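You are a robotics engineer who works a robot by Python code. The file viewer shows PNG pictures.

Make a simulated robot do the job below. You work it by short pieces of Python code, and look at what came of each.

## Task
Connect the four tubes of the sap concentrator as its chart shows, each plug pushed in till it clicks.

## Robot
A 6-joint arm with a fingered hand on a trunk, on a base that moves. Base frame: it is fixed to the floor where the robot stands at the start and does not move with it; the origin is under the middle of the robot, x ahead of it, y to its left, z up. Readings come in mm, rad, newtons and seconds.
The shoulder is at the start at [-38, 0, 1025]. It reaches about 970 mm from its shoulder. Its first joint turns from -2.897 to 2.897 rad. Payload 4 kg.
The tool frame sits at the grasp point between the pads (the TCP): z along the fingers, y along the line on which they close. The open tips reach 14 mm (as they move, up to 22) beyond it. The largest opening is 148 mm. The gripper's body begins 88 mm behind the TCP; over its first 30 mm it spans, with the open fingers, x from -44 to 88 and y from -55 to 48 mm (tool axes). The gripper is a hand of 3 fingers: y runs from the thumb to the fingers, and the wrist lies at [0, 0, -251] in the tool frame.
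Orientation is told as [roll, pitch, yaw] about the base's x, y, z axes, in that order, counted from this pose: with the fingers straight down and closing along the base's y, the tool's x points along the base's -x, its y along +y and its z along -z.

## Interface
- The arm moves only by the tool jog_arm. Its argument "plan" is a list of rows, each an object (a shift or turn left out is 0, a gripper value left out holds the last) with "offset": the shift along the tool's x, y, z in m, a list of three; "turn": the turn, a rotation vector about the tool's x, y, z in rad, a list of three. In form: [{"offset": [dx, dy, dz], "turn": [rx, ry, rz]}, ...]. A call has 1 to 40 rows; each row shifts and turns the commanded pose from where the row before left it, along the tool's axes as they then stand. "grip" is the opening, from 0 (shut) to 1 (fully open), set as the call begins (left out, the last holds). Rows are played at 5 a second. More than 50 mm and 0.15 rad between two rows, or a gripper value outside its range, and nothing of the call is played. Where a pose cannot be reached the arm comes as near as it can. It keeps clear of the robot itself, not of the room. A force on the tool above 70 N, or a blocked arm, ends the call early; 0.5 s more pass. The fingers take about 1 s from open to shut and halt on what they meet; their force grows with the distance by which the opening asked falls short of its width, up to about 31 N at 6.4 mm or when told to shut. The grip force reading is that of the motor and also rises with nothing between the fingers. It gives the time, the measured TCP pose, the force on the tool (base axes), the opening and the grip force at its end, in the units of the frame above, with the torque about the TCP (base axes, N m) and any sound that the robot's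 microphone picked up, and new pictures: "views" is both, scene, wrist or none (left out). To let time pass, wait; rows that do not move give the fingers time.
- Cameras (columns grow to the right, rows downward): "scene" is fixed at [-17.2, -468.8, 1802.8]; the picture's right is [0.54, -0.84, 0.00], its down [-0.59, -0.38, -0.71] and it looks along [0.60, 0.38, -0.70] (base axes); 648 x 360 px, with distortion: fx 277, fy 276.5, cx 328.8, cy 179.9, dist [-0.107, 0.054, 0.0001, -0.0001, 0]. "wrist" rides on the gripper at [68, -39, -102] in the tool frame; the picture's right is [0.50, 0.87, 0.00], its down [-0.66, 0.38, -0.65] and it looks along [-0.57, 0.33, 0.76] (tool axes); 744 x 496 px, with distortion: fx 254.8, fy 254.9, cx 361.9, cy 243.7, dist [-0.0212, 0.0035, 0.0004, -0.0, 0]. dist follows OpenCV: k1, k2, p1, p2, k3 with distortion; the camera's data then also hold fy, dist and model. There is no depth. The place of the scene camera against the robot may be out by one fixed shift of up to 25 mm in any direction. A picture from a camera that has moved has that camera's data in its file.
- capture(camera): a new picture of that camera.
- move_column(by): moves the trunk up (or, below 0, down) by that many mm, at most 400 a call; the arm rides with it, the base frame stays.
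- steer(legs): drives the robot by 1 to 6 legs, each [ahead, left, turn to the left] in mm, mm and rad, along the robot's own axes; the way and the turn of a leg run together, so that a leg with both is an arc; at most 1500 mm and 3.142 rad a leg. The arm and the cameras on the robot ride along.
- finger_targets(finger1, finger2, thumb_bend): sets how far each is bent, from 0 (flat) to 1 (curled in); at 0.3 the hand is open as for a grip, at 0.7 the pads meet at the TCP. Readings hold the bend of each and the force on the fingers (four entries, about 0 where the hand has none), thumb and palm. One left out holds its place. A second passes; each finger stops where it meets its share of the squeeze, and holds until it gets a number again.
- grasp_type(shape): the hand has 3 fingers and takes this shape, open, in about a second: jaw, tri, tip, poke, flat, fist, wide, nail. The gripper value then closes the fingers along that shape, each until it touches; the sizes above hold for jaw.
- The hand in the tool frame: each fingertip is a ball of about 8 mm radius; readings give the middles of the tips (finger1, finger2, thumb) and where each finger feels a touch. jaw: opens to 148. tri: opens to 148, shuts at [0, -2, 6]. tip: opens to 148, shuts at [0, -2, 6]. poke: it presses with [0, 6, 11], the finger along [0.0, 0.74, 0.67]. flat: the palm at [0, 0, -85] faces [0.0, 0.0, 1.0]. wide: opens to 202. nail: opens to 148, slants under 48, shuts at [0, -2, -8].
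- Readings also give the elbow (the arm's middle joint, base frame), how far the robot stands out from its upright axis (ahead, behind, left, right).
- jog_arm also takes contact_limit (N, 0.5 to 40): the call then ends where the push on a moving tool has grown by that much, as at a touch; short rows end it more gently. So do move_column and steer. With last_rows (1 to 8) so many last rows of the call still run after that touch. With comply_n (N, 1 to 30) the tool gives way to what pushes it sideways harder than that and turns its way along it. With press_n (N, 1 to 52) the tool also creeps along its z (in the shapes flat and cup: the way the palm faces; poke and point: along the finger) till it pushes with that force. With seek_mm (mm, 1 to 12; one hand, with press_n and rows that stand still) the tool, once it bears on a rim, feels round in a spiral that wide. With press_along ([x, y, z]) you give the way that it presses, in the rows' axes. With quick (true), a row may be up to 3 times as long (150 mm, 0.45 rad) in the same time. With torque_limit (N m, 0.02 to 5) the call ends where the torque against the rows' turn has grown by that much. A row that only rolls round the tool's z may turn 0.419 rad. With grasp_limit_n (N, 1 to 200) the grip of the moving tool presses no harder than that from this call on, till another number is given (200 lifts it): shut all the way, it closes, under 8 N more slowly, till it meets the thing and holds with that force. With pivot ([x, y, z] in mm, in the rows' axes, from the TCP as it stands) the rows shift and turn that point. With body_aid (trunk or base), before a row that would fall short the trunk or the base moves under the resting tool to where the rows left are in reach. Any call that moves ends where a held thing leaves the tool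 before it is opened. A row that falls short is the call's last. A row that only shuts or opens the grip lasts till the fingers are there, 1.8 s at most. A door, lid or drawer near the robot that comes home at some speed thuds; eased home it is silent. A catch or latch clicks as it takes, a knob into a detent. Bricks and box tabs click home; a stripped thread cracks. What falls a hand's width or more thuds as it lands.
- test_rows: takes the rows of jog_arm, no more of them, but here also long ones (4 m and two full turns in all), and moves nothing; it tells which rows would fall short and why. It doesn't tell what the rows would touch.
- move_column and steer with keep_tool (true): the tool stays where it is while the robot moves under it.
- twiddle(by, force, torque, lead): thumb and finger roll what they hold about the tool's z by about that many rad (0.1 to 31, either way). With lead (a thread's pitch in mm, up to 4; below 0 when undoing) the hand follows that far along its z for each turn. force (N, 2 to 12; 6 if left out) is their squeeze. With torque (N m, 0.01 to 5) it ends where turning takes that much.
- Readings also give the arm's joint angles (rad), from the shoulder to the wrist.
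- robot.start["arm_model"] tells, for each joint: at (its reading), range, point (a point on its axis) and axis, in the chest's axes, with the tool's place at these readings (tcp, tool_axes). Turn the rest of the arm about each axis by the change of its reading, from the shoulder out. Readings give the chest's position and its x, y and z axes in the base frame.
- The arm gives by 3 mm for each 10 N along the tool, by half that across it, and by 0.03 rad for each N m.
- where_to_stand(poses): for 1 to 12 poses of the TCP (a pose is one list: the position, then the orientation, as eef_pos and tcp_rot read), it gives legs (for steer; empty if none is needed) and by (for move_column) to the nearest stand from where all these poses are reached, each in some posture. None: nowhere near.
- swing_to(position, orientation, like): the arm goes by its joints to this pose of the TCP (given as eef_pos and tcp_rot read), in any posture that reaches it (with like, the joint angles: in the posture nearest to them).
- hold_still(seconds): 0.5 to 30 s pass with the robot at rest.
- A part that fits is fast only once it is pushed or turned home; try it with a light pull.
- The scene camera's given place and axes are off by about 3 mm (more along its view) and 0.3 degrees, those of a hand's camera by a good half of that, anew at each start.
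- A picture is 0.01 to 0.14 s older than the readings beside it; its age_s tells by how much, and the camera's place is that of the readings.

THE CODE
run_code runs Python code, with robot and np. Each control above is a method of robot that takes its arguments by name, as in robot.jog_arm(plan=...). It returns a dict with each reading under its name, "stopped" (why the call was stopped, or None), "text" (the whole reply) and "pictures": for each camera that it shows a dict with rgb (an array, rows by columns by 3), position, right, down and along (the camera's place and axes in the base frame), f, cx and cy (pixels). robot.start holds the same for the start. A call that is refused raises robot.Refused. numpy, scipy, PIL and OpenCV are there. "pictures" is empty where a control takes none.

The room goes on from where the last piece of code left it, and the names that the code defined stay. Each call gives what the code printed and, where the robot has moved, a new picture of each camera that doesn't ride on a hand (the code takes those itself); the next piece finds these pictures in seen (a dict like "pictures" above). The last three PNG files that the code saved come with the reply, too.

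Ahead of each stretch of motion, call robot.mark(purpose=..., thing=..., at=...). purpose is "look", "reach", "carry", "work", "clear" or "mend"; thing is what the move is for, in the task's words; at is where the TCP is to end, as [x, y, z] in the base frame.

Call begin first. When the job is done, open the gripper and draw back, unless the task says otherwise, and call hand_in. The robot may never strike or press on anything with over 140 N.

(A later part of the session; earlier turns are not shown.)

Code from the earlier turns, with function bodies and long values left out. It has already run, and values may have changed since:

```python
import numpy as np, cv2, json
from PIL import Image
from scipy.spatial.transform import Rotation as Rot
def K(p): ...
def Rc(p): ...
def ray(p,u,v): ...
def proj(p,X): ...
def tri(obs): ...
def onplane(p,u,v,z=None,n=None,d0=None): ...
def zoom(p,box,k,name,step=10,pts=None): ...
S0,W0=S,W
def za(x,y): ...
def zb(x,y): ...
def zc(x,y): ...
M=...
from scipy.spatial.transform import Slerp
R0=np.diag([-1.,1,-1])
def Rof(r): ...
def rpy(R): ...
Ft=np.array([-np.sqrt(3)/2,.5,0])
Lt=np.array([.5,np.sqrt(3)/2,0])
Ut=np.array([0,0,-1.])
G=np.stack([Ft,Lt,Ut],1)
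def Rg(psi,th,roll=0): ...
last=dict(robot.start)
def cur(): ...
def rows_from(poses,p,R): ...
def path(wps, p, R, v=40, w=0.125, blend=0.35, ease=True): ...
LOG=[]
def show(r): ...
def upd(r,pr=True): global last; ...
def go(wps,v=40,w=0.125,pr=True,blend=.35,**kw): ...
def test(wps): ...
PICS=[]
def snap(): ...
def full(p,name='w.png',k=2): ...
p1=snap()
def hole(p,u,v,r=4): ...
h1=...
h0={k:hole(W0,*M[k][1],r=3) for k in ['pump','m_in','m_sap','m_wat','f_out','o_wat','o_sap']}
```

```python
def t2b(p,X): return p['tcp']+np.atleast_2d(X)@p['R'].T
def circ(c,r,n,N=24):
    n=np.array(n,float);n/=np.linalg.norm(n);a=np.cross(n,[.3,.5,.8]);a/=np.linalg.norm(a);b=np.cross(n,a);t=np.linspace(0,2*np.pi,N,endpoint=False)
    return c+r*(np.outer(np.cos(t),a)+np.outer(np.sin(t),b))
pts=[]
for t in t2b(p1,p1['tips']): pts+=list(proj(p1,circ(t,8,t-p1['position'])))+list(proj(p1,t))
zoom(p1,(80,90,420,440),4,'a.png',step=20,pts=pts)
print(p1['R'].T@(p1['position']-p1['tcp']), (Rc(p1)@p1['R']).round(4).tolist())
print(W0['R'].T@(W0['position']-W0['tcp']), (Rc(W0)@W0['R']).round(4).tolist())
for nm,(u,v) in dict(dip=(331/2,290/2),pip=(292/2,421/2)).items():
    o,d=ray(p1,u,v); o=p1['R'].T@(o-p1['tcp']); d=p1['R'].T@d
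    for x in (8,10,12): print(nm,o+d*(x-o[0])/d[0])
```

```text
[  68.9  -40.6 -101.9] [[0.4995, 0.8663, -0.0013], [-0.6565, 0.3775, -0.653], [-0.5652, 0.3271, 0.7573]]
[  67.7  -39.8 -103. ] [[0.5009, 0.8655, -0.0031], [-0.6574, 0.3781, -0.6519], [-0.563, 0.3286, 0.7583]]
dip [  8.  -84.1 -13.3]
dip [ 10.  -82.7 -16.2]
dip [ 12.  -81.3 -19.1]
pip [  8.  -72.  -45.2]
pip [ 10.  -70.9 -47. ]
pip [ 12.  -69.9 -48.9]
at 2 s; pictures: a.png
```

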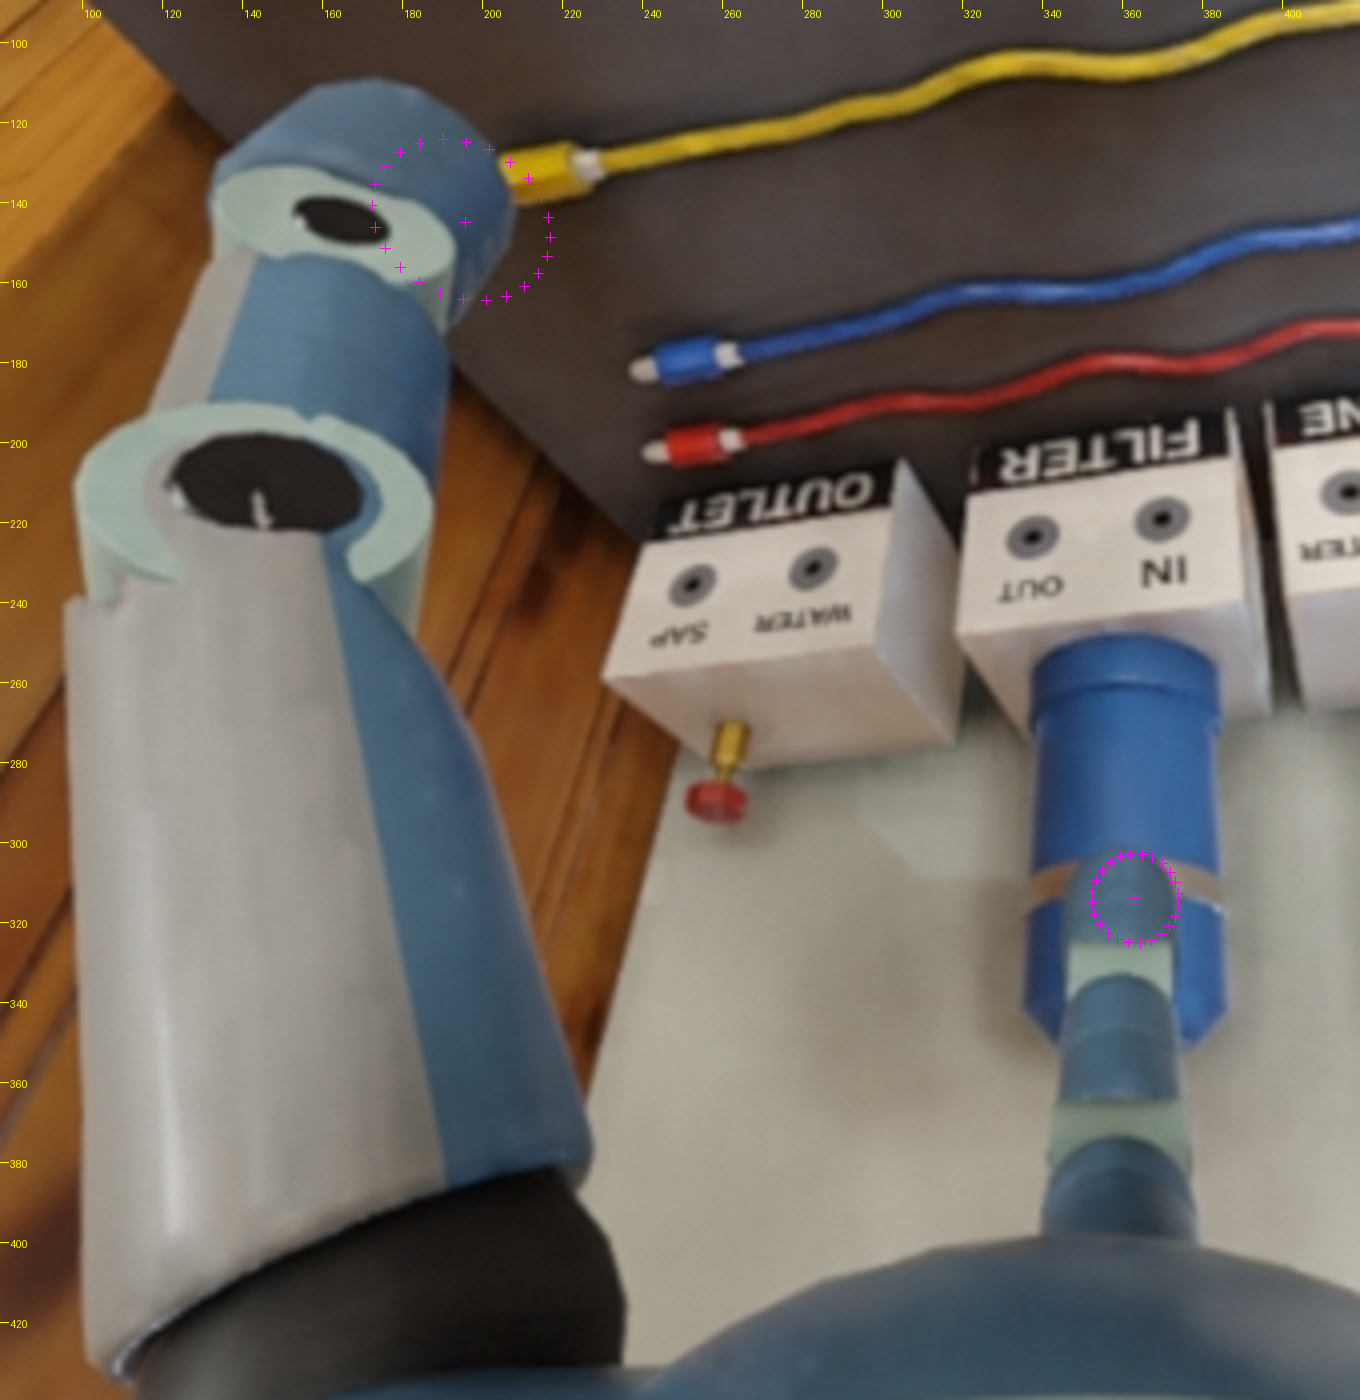

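```python
go([([530,-290,1000],Rg(-39,4))],v=42)
p2=snap(); full(p2)
```

```text
clock: 4.3
eef_pos: [534.4, -289.7, 1000.2]
tcp_rot: [0.039, -0.056, -1.201]
wrist_force: [-0.3, 0.4, -0.1]
moment: [0.01, 0.01, 0.03]
finger_gap: 147.8
grip_force: 0.0
shape: jaw
bend: [0.3, 0.3, 0.3]
finger forces: [0.1, 0.0, 0.1, 0.1, 0.0, 0.0]
fingertips: [[71.1, 41.4, 5.3], [-71.1, 41.5, 6.7], [0.8, -82.5, 6.4]]
joint angles: [0.506, 0.562, 0.0, 1.035, 0.087, 1.312, -0.887]
elbow: [215.6, -111.4, 1277.9]
joints allow a turn about the tool's z of: [3.84, -2.094]
trunk travel left (down, up): [-175.0, 142.0]
robot x, y, heading: [1.3, 0.8, -0.0]
stands out: [610.0, 313.0, 362.0, 353.0]
chest position: [-68.4, -1.4, 1031.4]
chest axes: [[0.9823, 0.0, -0.1874], [0.0, 1.0, 0.0], [0.1874, 0.0, 0.9823]]
at 4 s; pictures: scene, w.png
```

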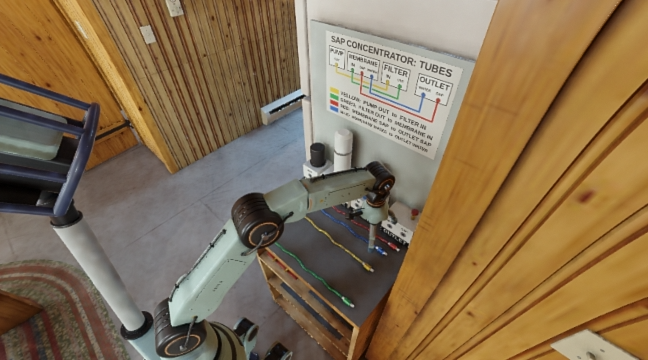

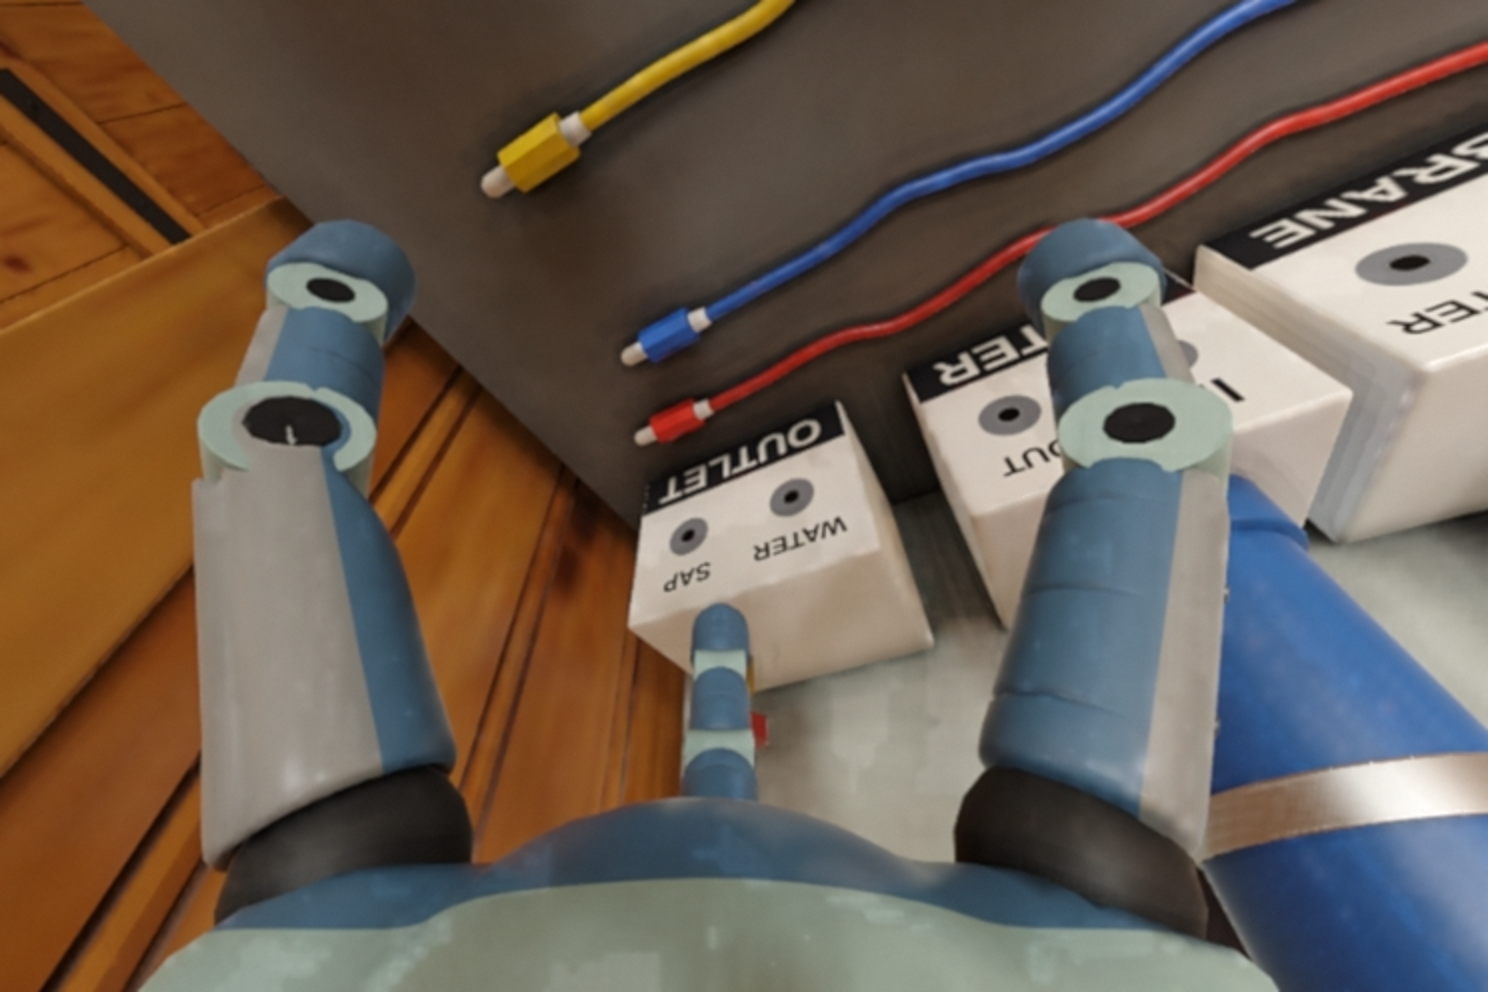

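```python
print(rpy(Rg(-22,16)).round(3).tolist(),rpy(Rg(-39,4)).round(3).tolist())
r=upd(robot.finger_targets(finger1=1.0,finger2=0.58,thumb_bend=0.58))
p3=snap(); full(p3)
```

```text
[0.142, -0.241, -0.925] [0.035, -0.06, -1.205]
clock: 5.5
eef_pos: [534.4, -289.3, 1000.5]
tcp_rot: [0.041, -0.057, -1.201]
wrist_force: [0.7, -0.8, 0.7]
mean force: [-0.04, 0.1, -0.2]
moment: [0.06, -0.01, 0.02]
finger_gap: 31.5
grip_force: 0.1
shape: fingers
bend: [0.65, 0.54, 0.57]
finger forces: [0.1, 0.0, 0.0, 0.0, 0.0, 0.0]
fingertips: [[14.5, 9.3, 5.0], [-31.4, 17.5, 8.3], [0.1, -35.4, 8.6]]
joint angles: [0.506, 0.559, 0.0, 1.038, 0.086, 1.309, -0.887]
elbow: [214.4, -115.0, 1279.9]
trunk travel left (down, up): [-175.0, 142.0]
robot x, y, heading: [1.3, 0.8, -0.0]
stands out: [592.0, 313.0, 362.0, 339.0]
chest position: [-68.4, -1.4, 1031.4]
chest axes: [[0.9823, 0.0, -0.1875], [0.0, 1.0, 0.0], [0.1875, 0.0, 0.9823]]
at 5 s; pictures: scene, w.png
```

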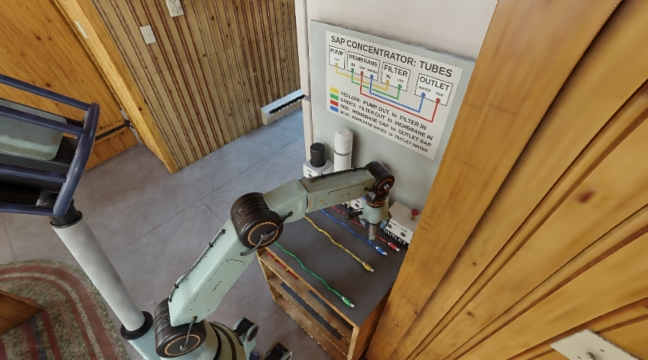

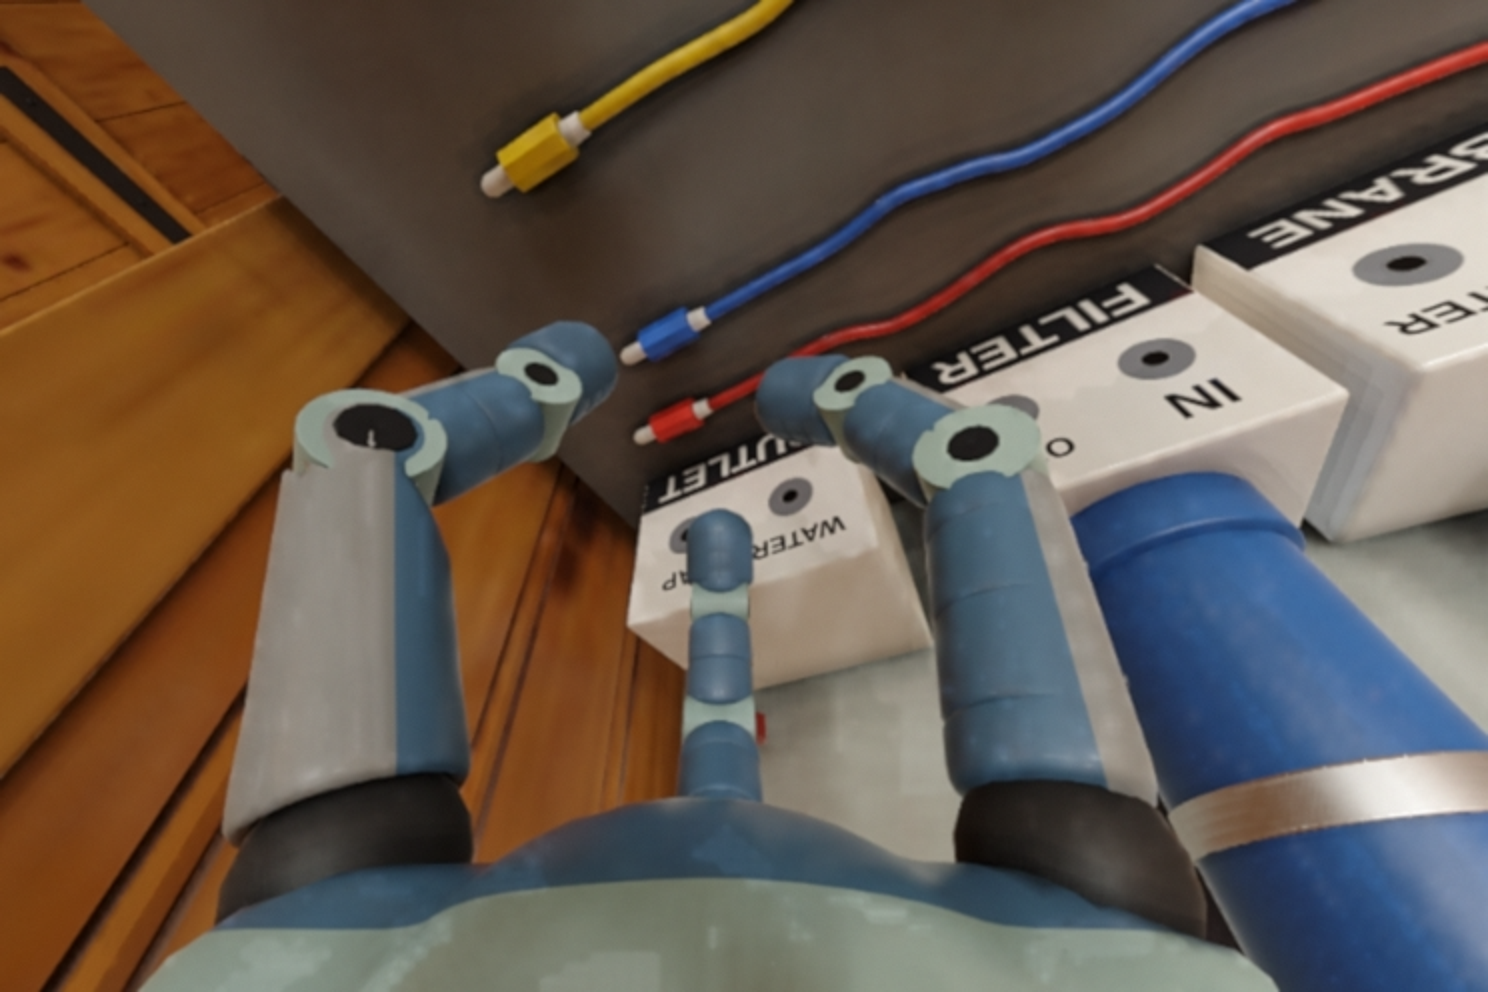

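```python
r=robot.capture(camera='wrist'); print(r['text']); print(r.keys())
full(r['pictures']['wrist'])
```

```text
taken
dict_keys(['stopped', 'text', 'taken', 'pictures'])
at 5 s; pictures: w.png
```

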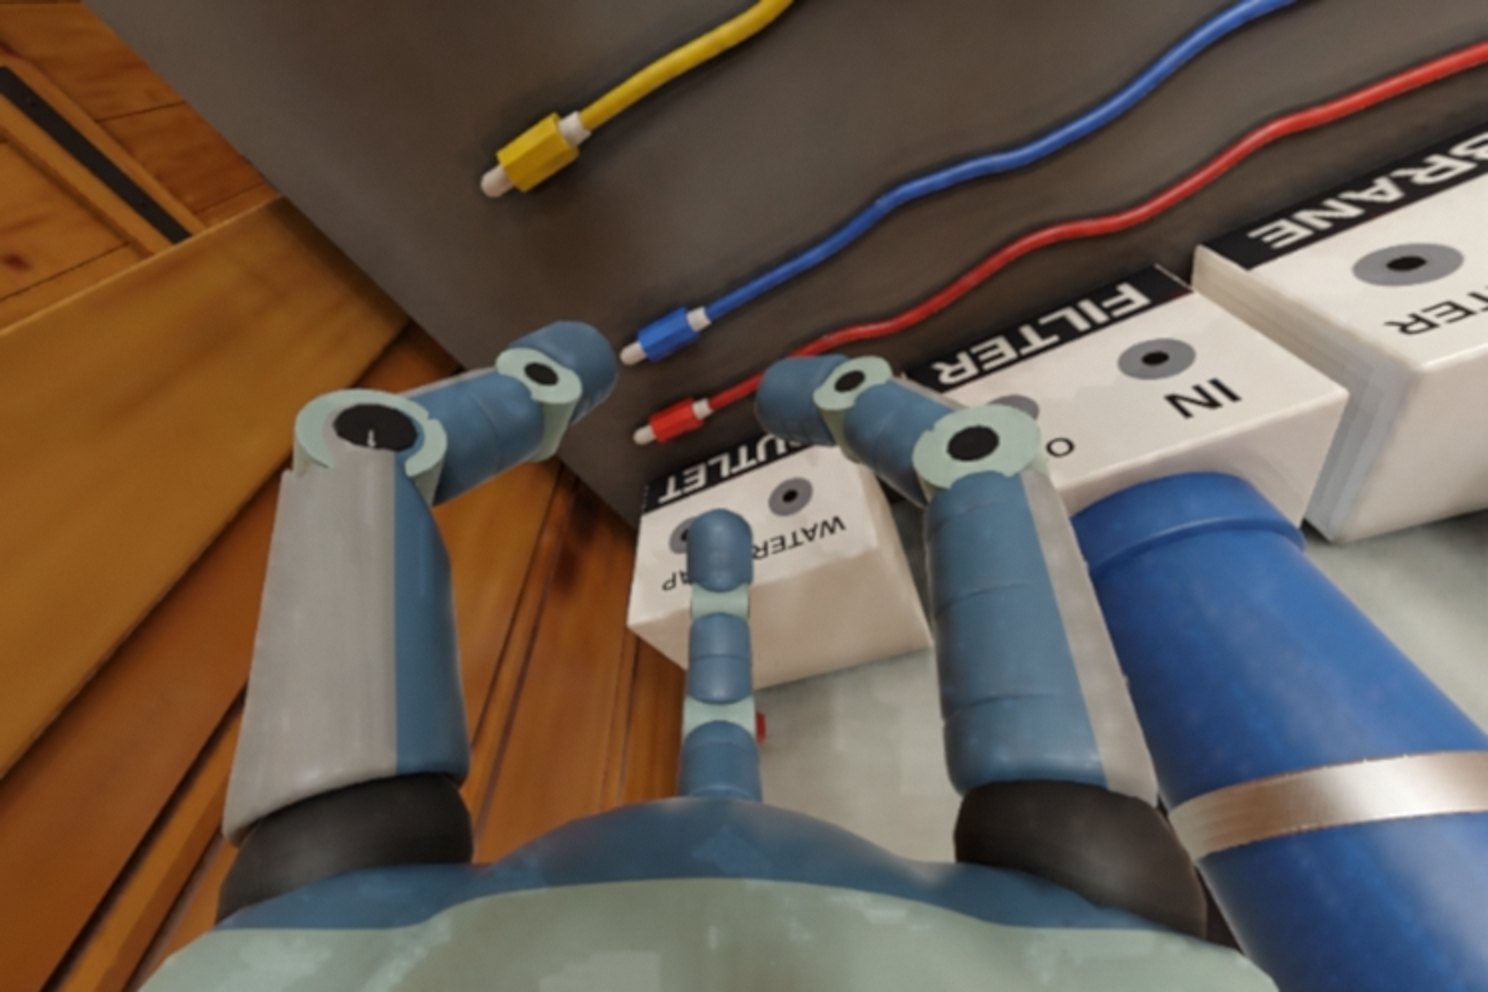

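```python
r=upd(robot.hold_still(seconds=1.0))
p3=snap(); full(p3)
```

```text
clock: 6.5
eef_pos: [534.4, -289.3, 1000.5]
tcp_rot: [0.041, -0.057, -1.201]
wrist_force: [0.0, 0.4, 0.0]
mean force: [-0.15, -0.3, -0.19]
moment: [0.01, -0.03, -0.03]
finger_gap: 30.1
grip_force: 0.0
shape: fingers
bend: [0.92, 0.56, 0.39]
finger forces: [0.1, 0.0, 0.1, 0.0, 0.1, 0.0]
fingertips: [[-18.5, -10.7, -28.6], [-27.6, 16.6, 6.2], [0.0, -31.6, 5.6]]
joint angles: [0.506, 0.559, 0.0, 1.038, 0.086, 1.309, -0.887]
elbow: [214.4, -115.0, 1279.9]
trunk travel left (down, up): [-175.0, 142.0]
robot x, y, heading: [1.3, 0.8, -0.0]
stands out: [592.0, 313.0, 362.0, 339.0]
chest position: [-68.4, -1.4, 1031.4]
chest axes: [[0.9823, 0.0, -0.1875], [0.0, 1.0, 0.0], [0.1875, 0.0, 0.9823]]
at 6 s; pictures: scene, w.png
```

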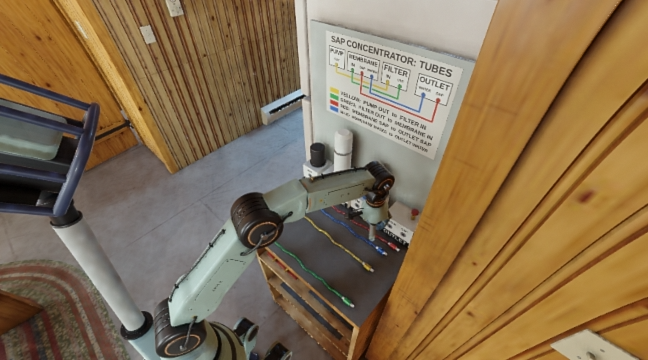

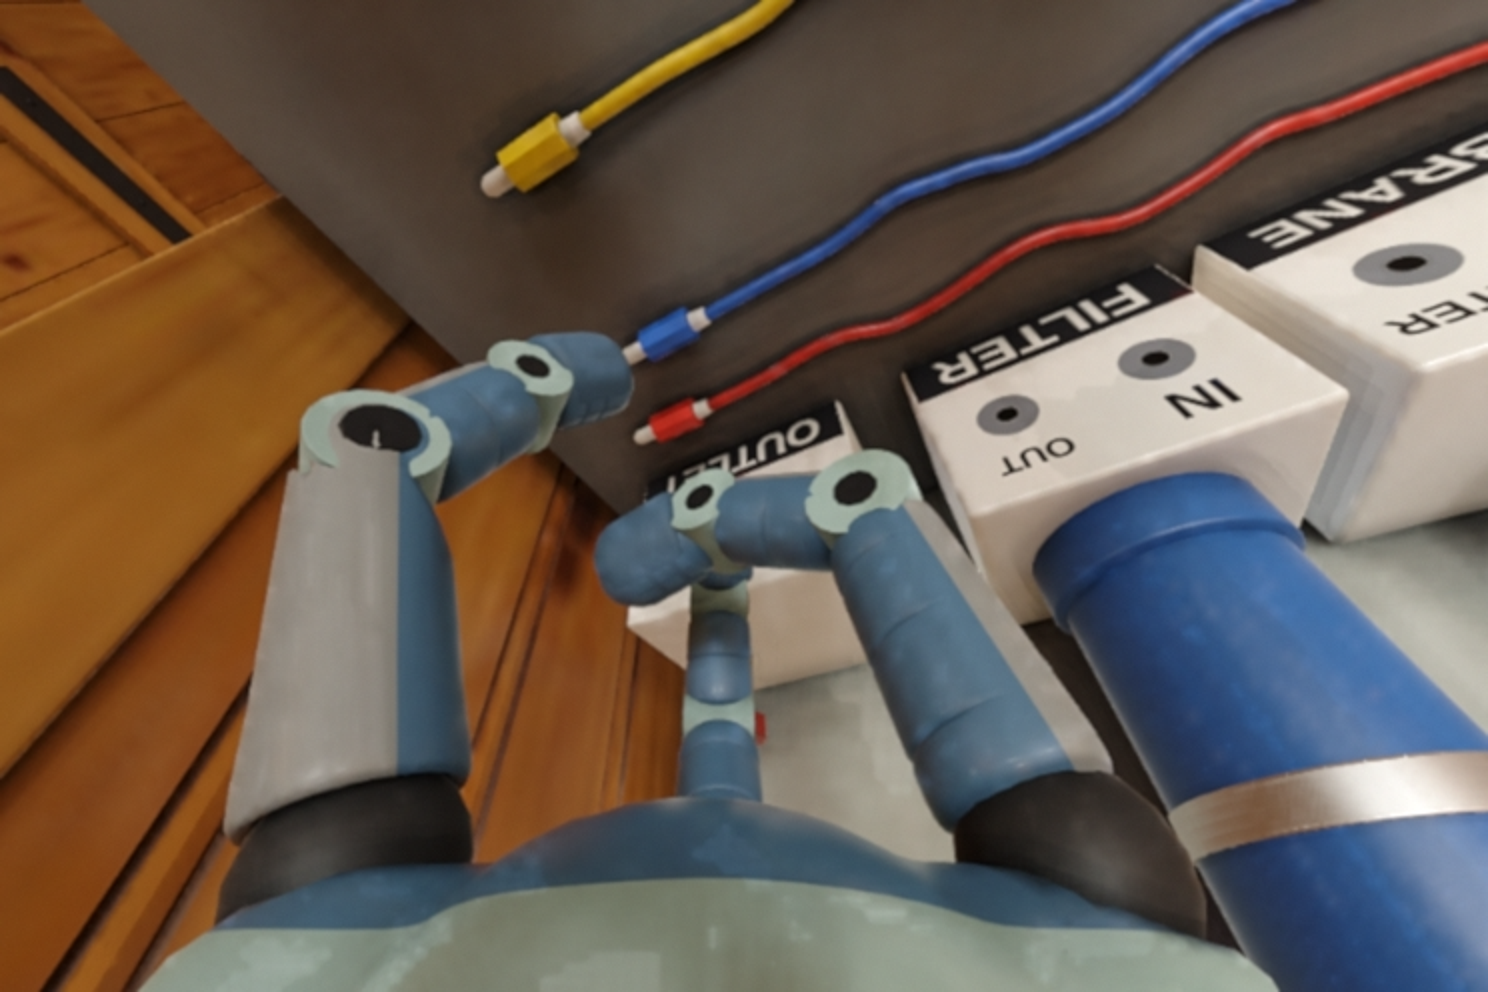

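```python
zoom(p2,(230,40,380,235),7,'a.png')
zoom(p2,(300,170,490,350),7,'b.png')
zoom(p3,(440,110,744,290),5,'c.png')
for nm,(u,v) in dict(dip=(533/2-.25,366/2-.25),pip=(380/2-.25,428/2-.25)).items():
    o,d=ray(p3,u,v); o=p3['R'].T@(o-p3['tcp']); d=p3['R'].T@d
    for x in (9,11): print(nm,o+d*(x-o[0])/d[0])
n1=np.array([.5,-.866,0]);e1=np.array([.866,.5,0])
for nm,(u,v) in dict(dip=(700/2,497/2),pip=(855/2,488/2)).items():
    o,d=ray(p3,u,v); o=p3['R'].T@(o-p3['tcp']); d=p3['R'].T@d
    X=o+d*(10-o@n1)/(d@n1); print('f1',nm,X@e1,X[2])
for p in PICS: print(p['R'].T@(p['position']-p['tcp']), (Rc(p)@p['R']).round(4).tolist())
```

```text
dip [  9.  -50.1 -11.3]
dip [ 11.  -49.8 -14.4]
pip [  9.  -63.3 -42.4]
pip [ 11.  -62.5 -44.4]
f1 dip -1.5245893133438093 -22.142648893135828
f1 pip 29.907502931705768 -37.271387909913955
[  67.7  -39.8 -103. ] [[0.5009, 0.8655, -0.0031], [-0.6574, 0.3781, -0.6519], [-0.563, 0.3286, 0.7583]]
[  68.9  -40.6 -101.9] [[0.4995, 0.8663, -0.0013], [-0.6565, 0.3775, -0.653], [-0.5652, 0.3271, 0.7573]]
[  67.8  -40.5 -102. ] [[0.5, 0.866, -0.0006], [-0.6553, 0.3779, -0.654], [-0.5662, 0.3273, 0.7565]]
[  68.7  -41.2 -102.2] [[0.5008, 0.8656, 0.0007], [-0.6537, 0.3787, -0.6552], [-0.5673, 0.3276, 0.7555]]
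[  68.7  -41.2 -102.2] [[0.5008, 0.8656, 0.0007], [-0.6538, 0.3787, -0.6552], [-0.5673, 0.3276, 0.7555]]
at 6 s; pictures: a.png, b.png, c.png
```

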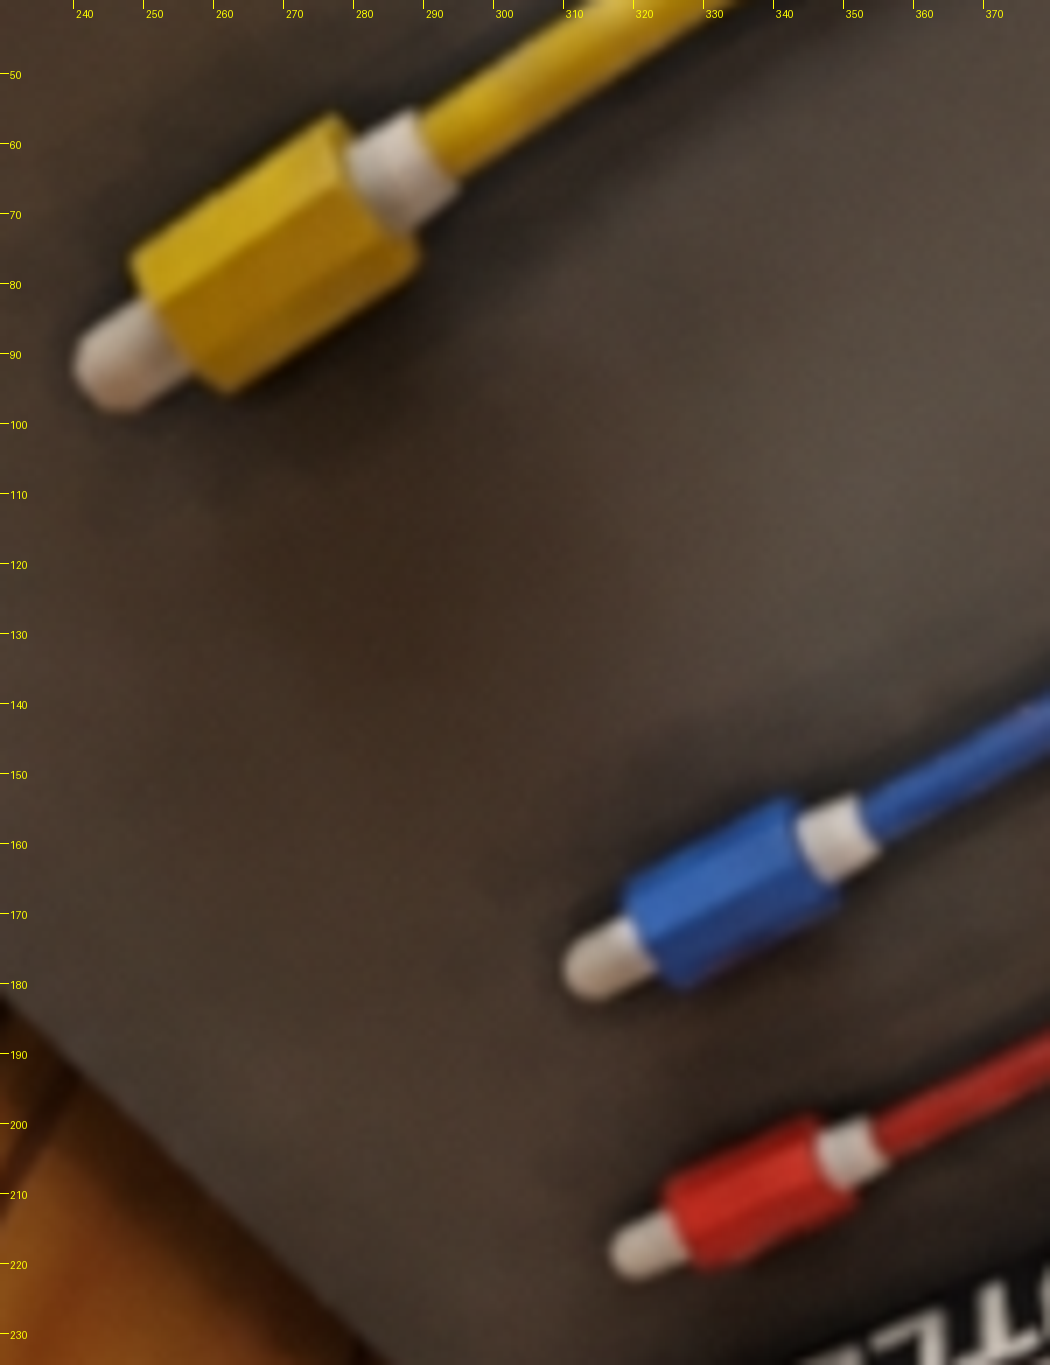

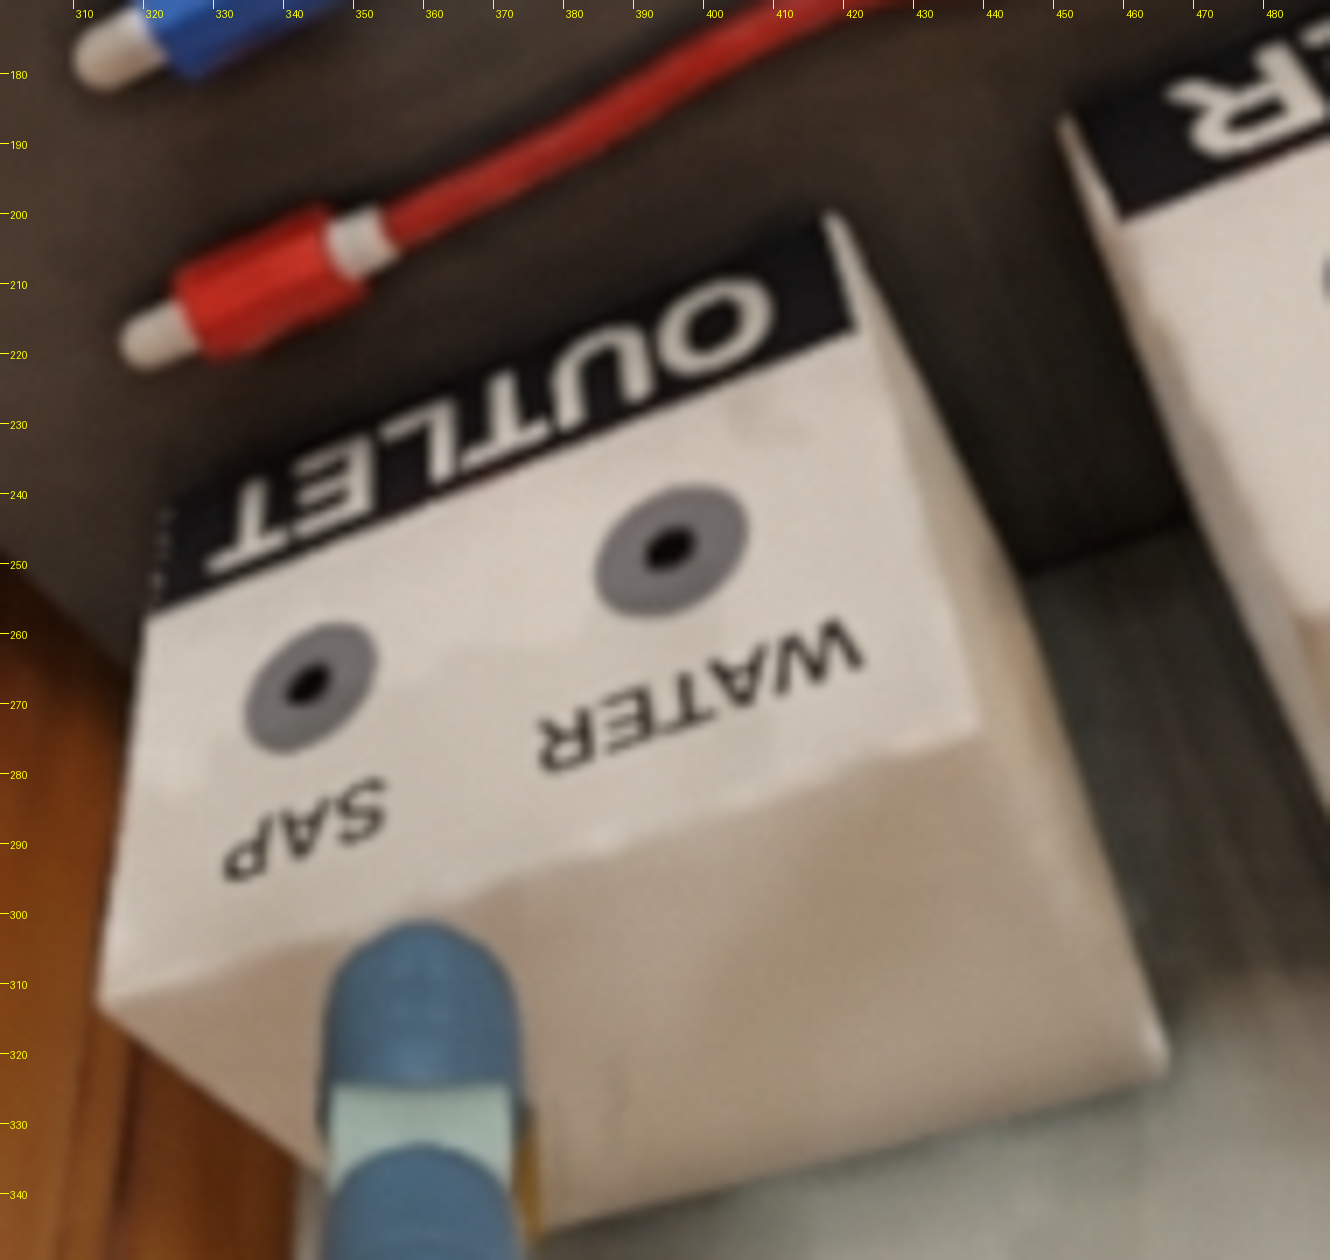

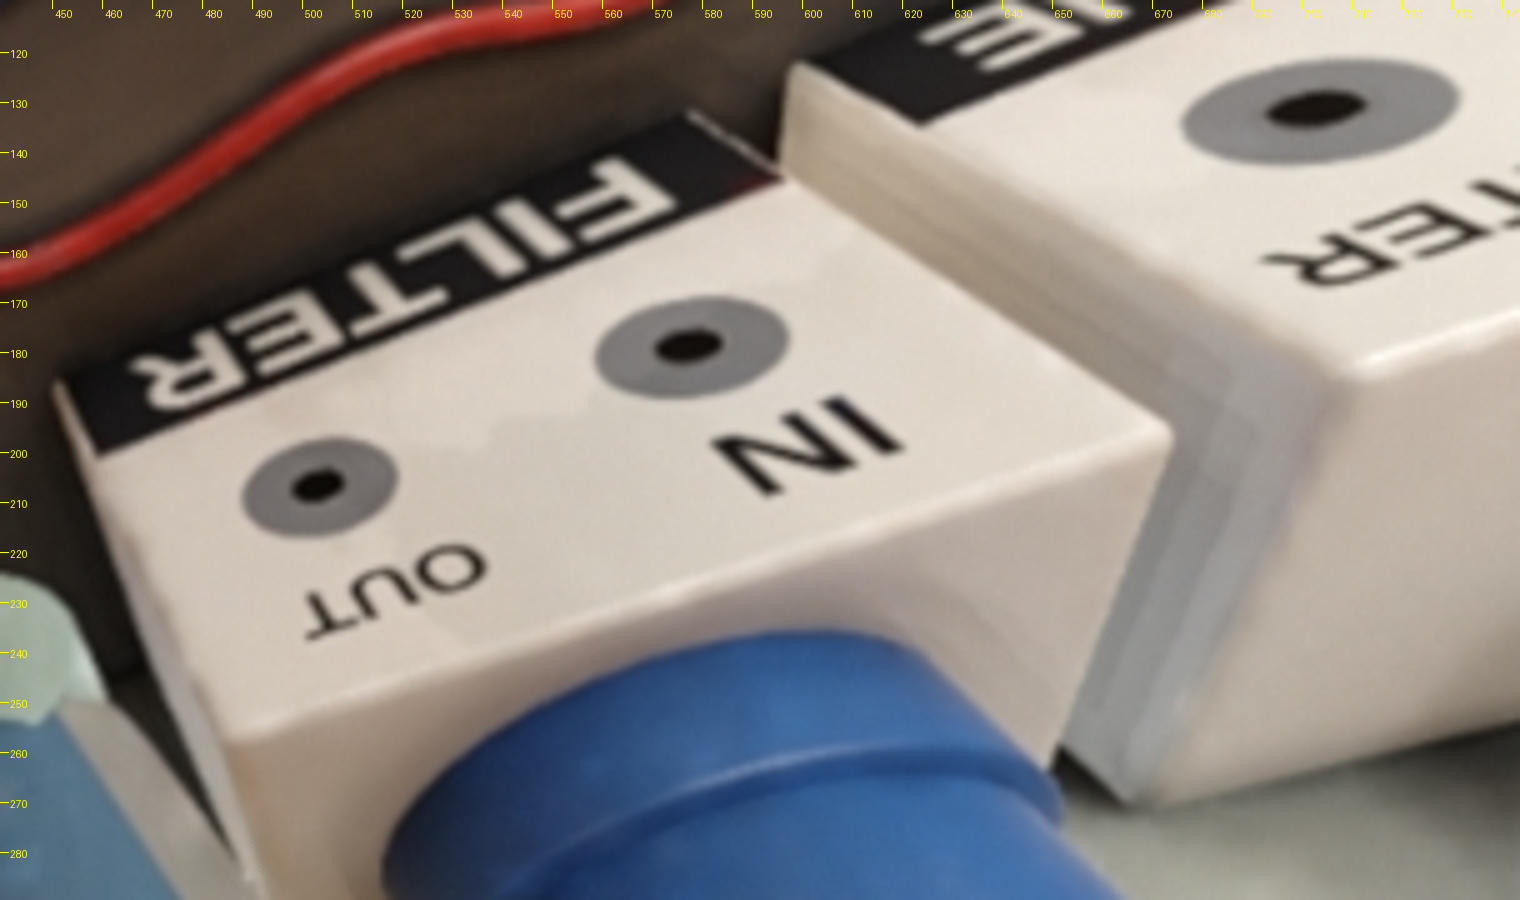

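```python
from scipy.optimize import least_squares
def Z(x0,y0,k): return lambda x,y:(x0+x/k-.5,y0+y/k-.5)
OBS=[]  # (picture, name, u, v, sigma)
def add(p,d,s): 
    for k,uv in d.items(): OBS.append((p,k,uv[0],uv[1],s))
add(W0,h0,.4); add(p1,h1,.25)
h2={k:hole(p2,u/2,v/2,r=r) for k,(u,v,r) in dict(o_sap=(688,535,5),o_wat=(792,496,6)).items()}
h3={k:hole(p3,u/2,v/2,r=r) for k,(u,v,r) in dict(f_out=(1007,413,8),f_in=(1156,358,10),m_wat=(1406,263,12)).items()}
add(p3,{k:hole(p3,*h2[k],r=5) for k in []},.3)
add(p2,h2,.25); add(p3,h3,.3)
print(h2,h3)
zz=Z(230,40,7); add(p2,dict(yR_ball=zz(120,368),yR_col=zz(400,172),bR_ball=zz(597,967),bR_col=zz(835,838),rR_ball=zz(639,1251),rR_col=zz(851,1152)),.5)
zz=Z(200,110,6); add(p1,dict(yR_col=zz(161,127),bR_ball=zz(244,435),bR_col=zz(371,412),rR_ball=zz(261,559),rR_col=zz(377,540),o_tr=zz(184,897),o_lab_r=zz(246,695),o_lab_l=zz(617,638),o_bl=zz(634,567),f_lab_r=zz(735,622),f_lab_l=zz(1122,563),f_tr=zz(716,830),m_lab_r=zz(1194,550),m_br=zz(1183,484)),.5)
zz=Z(550,40,12); add(p1,dict(yL_ball=zz(768,272),yL_col=zz(291,356),bL_ball=zz(408,992)),.5)
zz=Z(300,170,7); add(p2,dict(o_tr=zz(98,1003),o_lab_r=zz(149,618),o_lab_l=zz(857,329),o_bl=zz(831,210),f_lab_r=zz(1123,222)),.5)
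zz=Z(440,110,5); add(p3,dict(f_lab_r=zz(101,458),f_lab_l=zz(785,180),f_tr=zz(236,738),m_lab_r=zz(918,127),m_br=zz(797,62)),.5)
add(W0,dict(yR_col=zb(475,124),bR_ball=zb(272,335),bR_col=zb(462,451),rR_ball=zb(157,424),rR_col=zb(345,531),o_lab_l=zb(535,797),o_bl=zb(613,772),f_lab_r=zb(680,880),f_tr=zb(487,975),
  gL_ball=zc(944,210),gL_col=zc(860,139),yL_ball=zc(742,546),yL_col=zc(668,494),bL_ball=zc(660,649),bL_col=zc(589,604),rL_ball=zc(567,683),rL_col=zc(492,641),corner=zc(1104,215)),.6)
add(S0,{k.replace('_tip','_ball'):v[0] for k,v in M.items() if k!='o_tl'},.5)
add(S0,dict(f_in=za(733,452),yR_ball=za(824,843),gR_ball=za(706,1055),gR_col=za(648,1008),corner2=za(738,1188)),.5)
SOCK=['pump','m_in','m_sap','m_wat','f_in','f_out','o_wat','o_sap']
def campose(p,x,noise):
    if p is S0: dp,dr=x['sc'][:3],x['sc'][3:]; return np.array(p['position'])+dp, Rot.from_rotvec(dr).as_matrix()@Rc(p).T
    C=Rc(p).T; return np.array(p['position'])+C@x['mt'][:3]+noise[:3], Rot.from_rotvec(noise[3:]).as_matrix()@C@Rot.from_rotvec(x['mt'][3:]).as_matrix()
def pj(p,o,C,X):
    c=(np.atleast_2d(X)-o)@C; x=c[:,0]/c[:,2];y=c[:,1]/c[:,2];r2=x*x+y*y;k1,k2,a,b,k3=p['dist'];f=1+k1*r2+k2*r2*r2
    return np.stack([p['f']*(x*f+2*a*x*y+b*(r2+2*x*x))+p['cx'],p['fy']*(y*f+a*(r2+2*y*y)+2*b*x*y)+p['cy']],1)
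EXTRA=[]
def bundle(pr=True):
    global PT,CAL,NOISE
    names=sorted({o[1] for o in OBS}); pics=[]
    for o in OBS:
        if not any(o[0] is q for q in pics): pics.append(o[0])
    init=[]
    for n in names:
        ob=[(o[0],o[2],o[3]) for o in OBS if o[1]==n]
        init.append(tri(ob)[0] if len(ob)>1 else onplane(*ob[0],z=875))
    def unpack(v):
        x=dict(mt=v[:6],sc=v[6:12],psi=v[12],a=v[13],zs=v[14],zp=v[15],zt=v[16]); nz=v[17:17+6*len(pics)].reshape(-1,6); return x,nz,dict(zip(names,v[17+6*len(pics):].reshape(-1,3)))
    def res(v,det=False):
        x,nz,P=unpack(v); r=[]; D=[]
        for i,p in enumerate(pics):
            ob=[o for o in OBS if o[0] is p]; o_,C=campose(p,x,nz[i])
            e=pj(p,o_,C,np.array([P[o[1]] for o in ob]))-np.array([o[2:4] for o in ob]); r+=list((e/np.array([o[4] for o in ob])[:,None]).ravel())
            D+=[(i,o[1],ee) for o,ee in zip(ob,e)]
            r+=list(nz[i]/[.4,.4,.4,.0012,.0012,.0012])
        r+=list(x['mt']/[1.5,1.5,2.5,.004,.004,.004])+list(x['sc']/[15,15,15,.005,.005,.005])
        A=np.array([np.cos(x['psi']),np.sin(x['psi']),0])
        for n in names:
            if n in SOCK: r+=[(P[n]@A-x['a'])/.1,(P[n][2]-x['zs'])/.1]
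            elif '_lab_' in n: r+=[(P[n]@A-x['a'])/.7]
            elif n.endswith('_ball') or n.endswith('_col'): r+=[(P[n][2]-x['zp'])/.5]
            elif n in('corner','corner2','o_bl','m_br'): r+=[(P[n][2]-x['zt'])/.7]
        for f in EXTRA: r+=list(f(x,P))
        return D if det else np.array(r)
    v0=np.r_[np.zeros(12),-.15,678,920,875,867,np.zeros(6*len(pics)),np.ravel(init)]
    s=least_squares(res,v0,x_scale='jac',loss='soft_l1',f_scale=2)
    CAL,nz,PT=unpack(s.x); NOISE=[(p,n) for p,n in zip(pics,nz)]
    sd=np.sqrt(np.diag(np.linalg.inv(s.jac.T@s.jac)))
    global A_,B_
    A_=np.array([np.cos(CAL['psi']),np.sin(CAL['psi']),0]);B_=np.array([-A_[1],A_[0],0])
    if pr:
        print('cost',s.cost,len(s.fun)-len(v0));print('mount',CAL['mt'][:3],np.degrees(CAL['mt'][3:]).round(2).tolist(),'sd',sd[:3],np.degrees(sd[3:6]).round(2).tolist());print('scene',CAL['sc'][:3],np.degrees(CAL['sc'][3:]))
        print('psi',np.degrees(CAL['psi']),[(k,round(CAL[k],1)) for k in('a','zs','zp','zt')],sd[13:17])
        print('big',[(i,n,e.round(1).tolist()) for i,n,e in res(s.x,True) if np.abs(e).max()>1])
def ab(X): X=np.array(X); return np.stack([X@A_,X@B_,X[...,2]],-1)
def xy(a,b,z): return a*A_+b*B_+np.array([0,0,z])
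bundle()
for n in PT: print(n,PT[n],ab(PT[n]))
```

```text
{'o_sap': (343.6480284850407, 267.42187266259015), 'o_wat': (395.21282962599764, 247.95981272136072)} {'f_out': (503.20322595633473, 206.7022507772905), 'f_in': (577.3017917471395, 178.7837860603202), 'm_wat': (702.7673658058844, 131.37629943824925)}
cost 18.772103163222738 123
mount [ 2.5 -0.6  4.2] [-0.07, 0.11, -0.11] sd [1.4 1.4 1.9] [0.12, 0.14, 0.14]
scene [ -2.    4.6 -14.6] [ 0.1  0.3 -0.1]
psi -9.169576587775298 [('a', np.float64(675.9)), ('zs', np.float64(917.2)), ('zp', np.float64(867.1)), ('zt', np.float64(858.7))] [2.  2.2 2.3 2.6]
big []
bL_ball [629.1 145.7 867.2] [597.8 244.  867.2]
bL_col [621.8 106.5 867.1] [596.9 204.3 867.1]
bR_ball [ 544.1 -354.7  867.2] [ 593.6 -263.5  867.2]
bR_col [ 550.8 -315.3  867. ] [ 594.  -223.5  867. ]
corner [359.7 213.9 858.6] [321.  268.5 858.6]
corner2 [ 258.7 -391.1  858.7] [ 317.7 -344.9  858.7]
f_in [ 657.8 -166.7  917.2] [675.9 -59.8 917.2]
f_lab_l [ 662.3 -137.6  888.4] [675.8 -30.3 888.4]
f_lab_r [ 643.8 -251.6  888.7] [ 675.7 -145.8  888.7]
f_out [ 648.8 -222.1  917.2] [ 675.9 -115.9  917.2]
f_tr [ 643.5 -251.   962.7] [ 675.3 -145.3  962.7]
gL_ball [386.7 158.5 867.1] [356.5 218.1 867.1]
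gL_col [380.5 119.2 867.1] [356.7 178.4 867.1]
gR_ball [ 308.4 -343.5  867.1] [ 359.2 -290.   867.1]
gR_col [ 314.3 -303.2  867.1] [ 358.6 -249.2  867.1]
m_br [ 666.2 -119.1  858.7] [676.7 -11.4 858.7]
m_in [685.9   7.9 917.2] [675.9 117.2 917.2]
m_lab_r [ 666.1 -118.5  887.4] [676.5 -10.9 887.4]
m_sap [678.  -41.4 917.2] [675.9  67.2 917.2]
m_wat [670.  -90.6 917.2] [675.9  17.4 917.2]
o_bl [ 638.2 -289.2  858.6] [ 676.1 -183.8  858.6]
o_lab_l [ 637.8 -290.3  887.8] [ 675.9 -185.   887.8]
o_lab_r [ 617.5 -416.3  887.9] [ 675.9 -312.6  887.9]
o_sap [ 622.9 -382.6  917.2] [ 675.9 -278.4  917.2]
o_tr [ 618.6 -416.3  961.2] [ 677.  -312.4  961.2]
o_wat [ 632.5 -323.   917.2] [ 675.9 -218.1  917.2]
pump [700.3  96.8 917.2] [675.9 207.1 917.2]
rL_ball [670.7 113.5 867.1] [644.  219.  867.1]
rL_col [664.6  74.  867.2] [644.3 178.9 867.2]
rR_ball [ 585.  -387.2  867.1] [ 639.2 -289.   867.1]
rR_col [ 591.6 -347.2  867.1] [ 639.3 -248.5  867.1]
yL_ball [557.9 155.8 867.2] [526.  242.8 867.2]
yL_col [550.4 116.8 867.2] [524.7 203.  867.2]
yR_ball [ 457.  -341.5  867.1] [ 505.6 -264.3  867.1]
yR_col [ 464.6 -302.5  867. ] [ 506.9 -224.6  867. ]
at 6 s; pictures: none, as the robot has not moved
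```

```python
def cal(p):
    nz=np.zeros(6)
    for q,n in NOISE:
        if q is p: nz=n
    o,C=campose(p,CAL,nz); q=dict(p); q['position']=o; q['right'],q['down'],q['along']=C.T; return q
c2=cal(p2); zz=Z(230,40,7)
y0=PT['yR_ball']; ax=(y0-PT['yR_col']);ax/=np.linalg.norm(ax); lt=np.cross([0,0,1],ax)
for nm,uv,z in [('side far front',(130,262),867.1),('side far rear',(335,113),867.1),('side near front',(225,396),867.1),('side near rear',(422,263),867.1),('top edge front',(158,315),875.3),('top edge rear',(352,180),875.3),('tip',(80,392),867.1),('stemL',(105,320),867.1),('stemR',(158,397),867.1),('colL',(412,108),867.1),('colR',(462,186),867.1),('tubeL',(520,58),867.1),('tubeR',(556,122),867.1)]:
    X=onplane(c2,*zz(*uv),z=z)-y0; print(nm,round(X@ax,1),round(X@lt,1))
c3=cal(p3);pts=[]
for t in t2b(p3,p3['tips']): pts+=list(proj(c3,circ(t,8,t-c3['position'])))+list(proj(c3,t))
zoom(p3,(220,140,440,330),6,'a.png',step=20,pts=pts)
p3a=PICS[3]; c3a=cal(p3a);pts=[]
for t in t2b(p3a,p3a['tips']): pts+=list(proj(c3a,circ(t,8,t-c3a['position'])))+list(proj(c3a,t))
zoom(p3a,(220,140,460,330),6,'b.png',step=20,pts=pts)
pts=[]
for t in t2b(p2,p2['tips']): pts+=list(proj(c2,circ(t,8,t-c2['position'])))+list(proj(c2,t))
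zoom(p2,(100,90,640,350),3,'c.png',step=20,pts=pts)
```

```text
side far front -8.6 -7.2
side far rear -37.2 -7.1
side near front -8.5 7.8
side near rear -36.6 7.9
top edge front -11.1 -2.1
top edge rear -37.4 -1.9
tip 5.8 -0.3
stemL -2.1 -4.3
stemR -1.7 4.2
colL -44.5 -3.7
colR -44.9 4.2
tubeL -56.9 -1.9
tubeR -57.0 4.3
at 6 s; pictures: a.png, b.png, c.png
```

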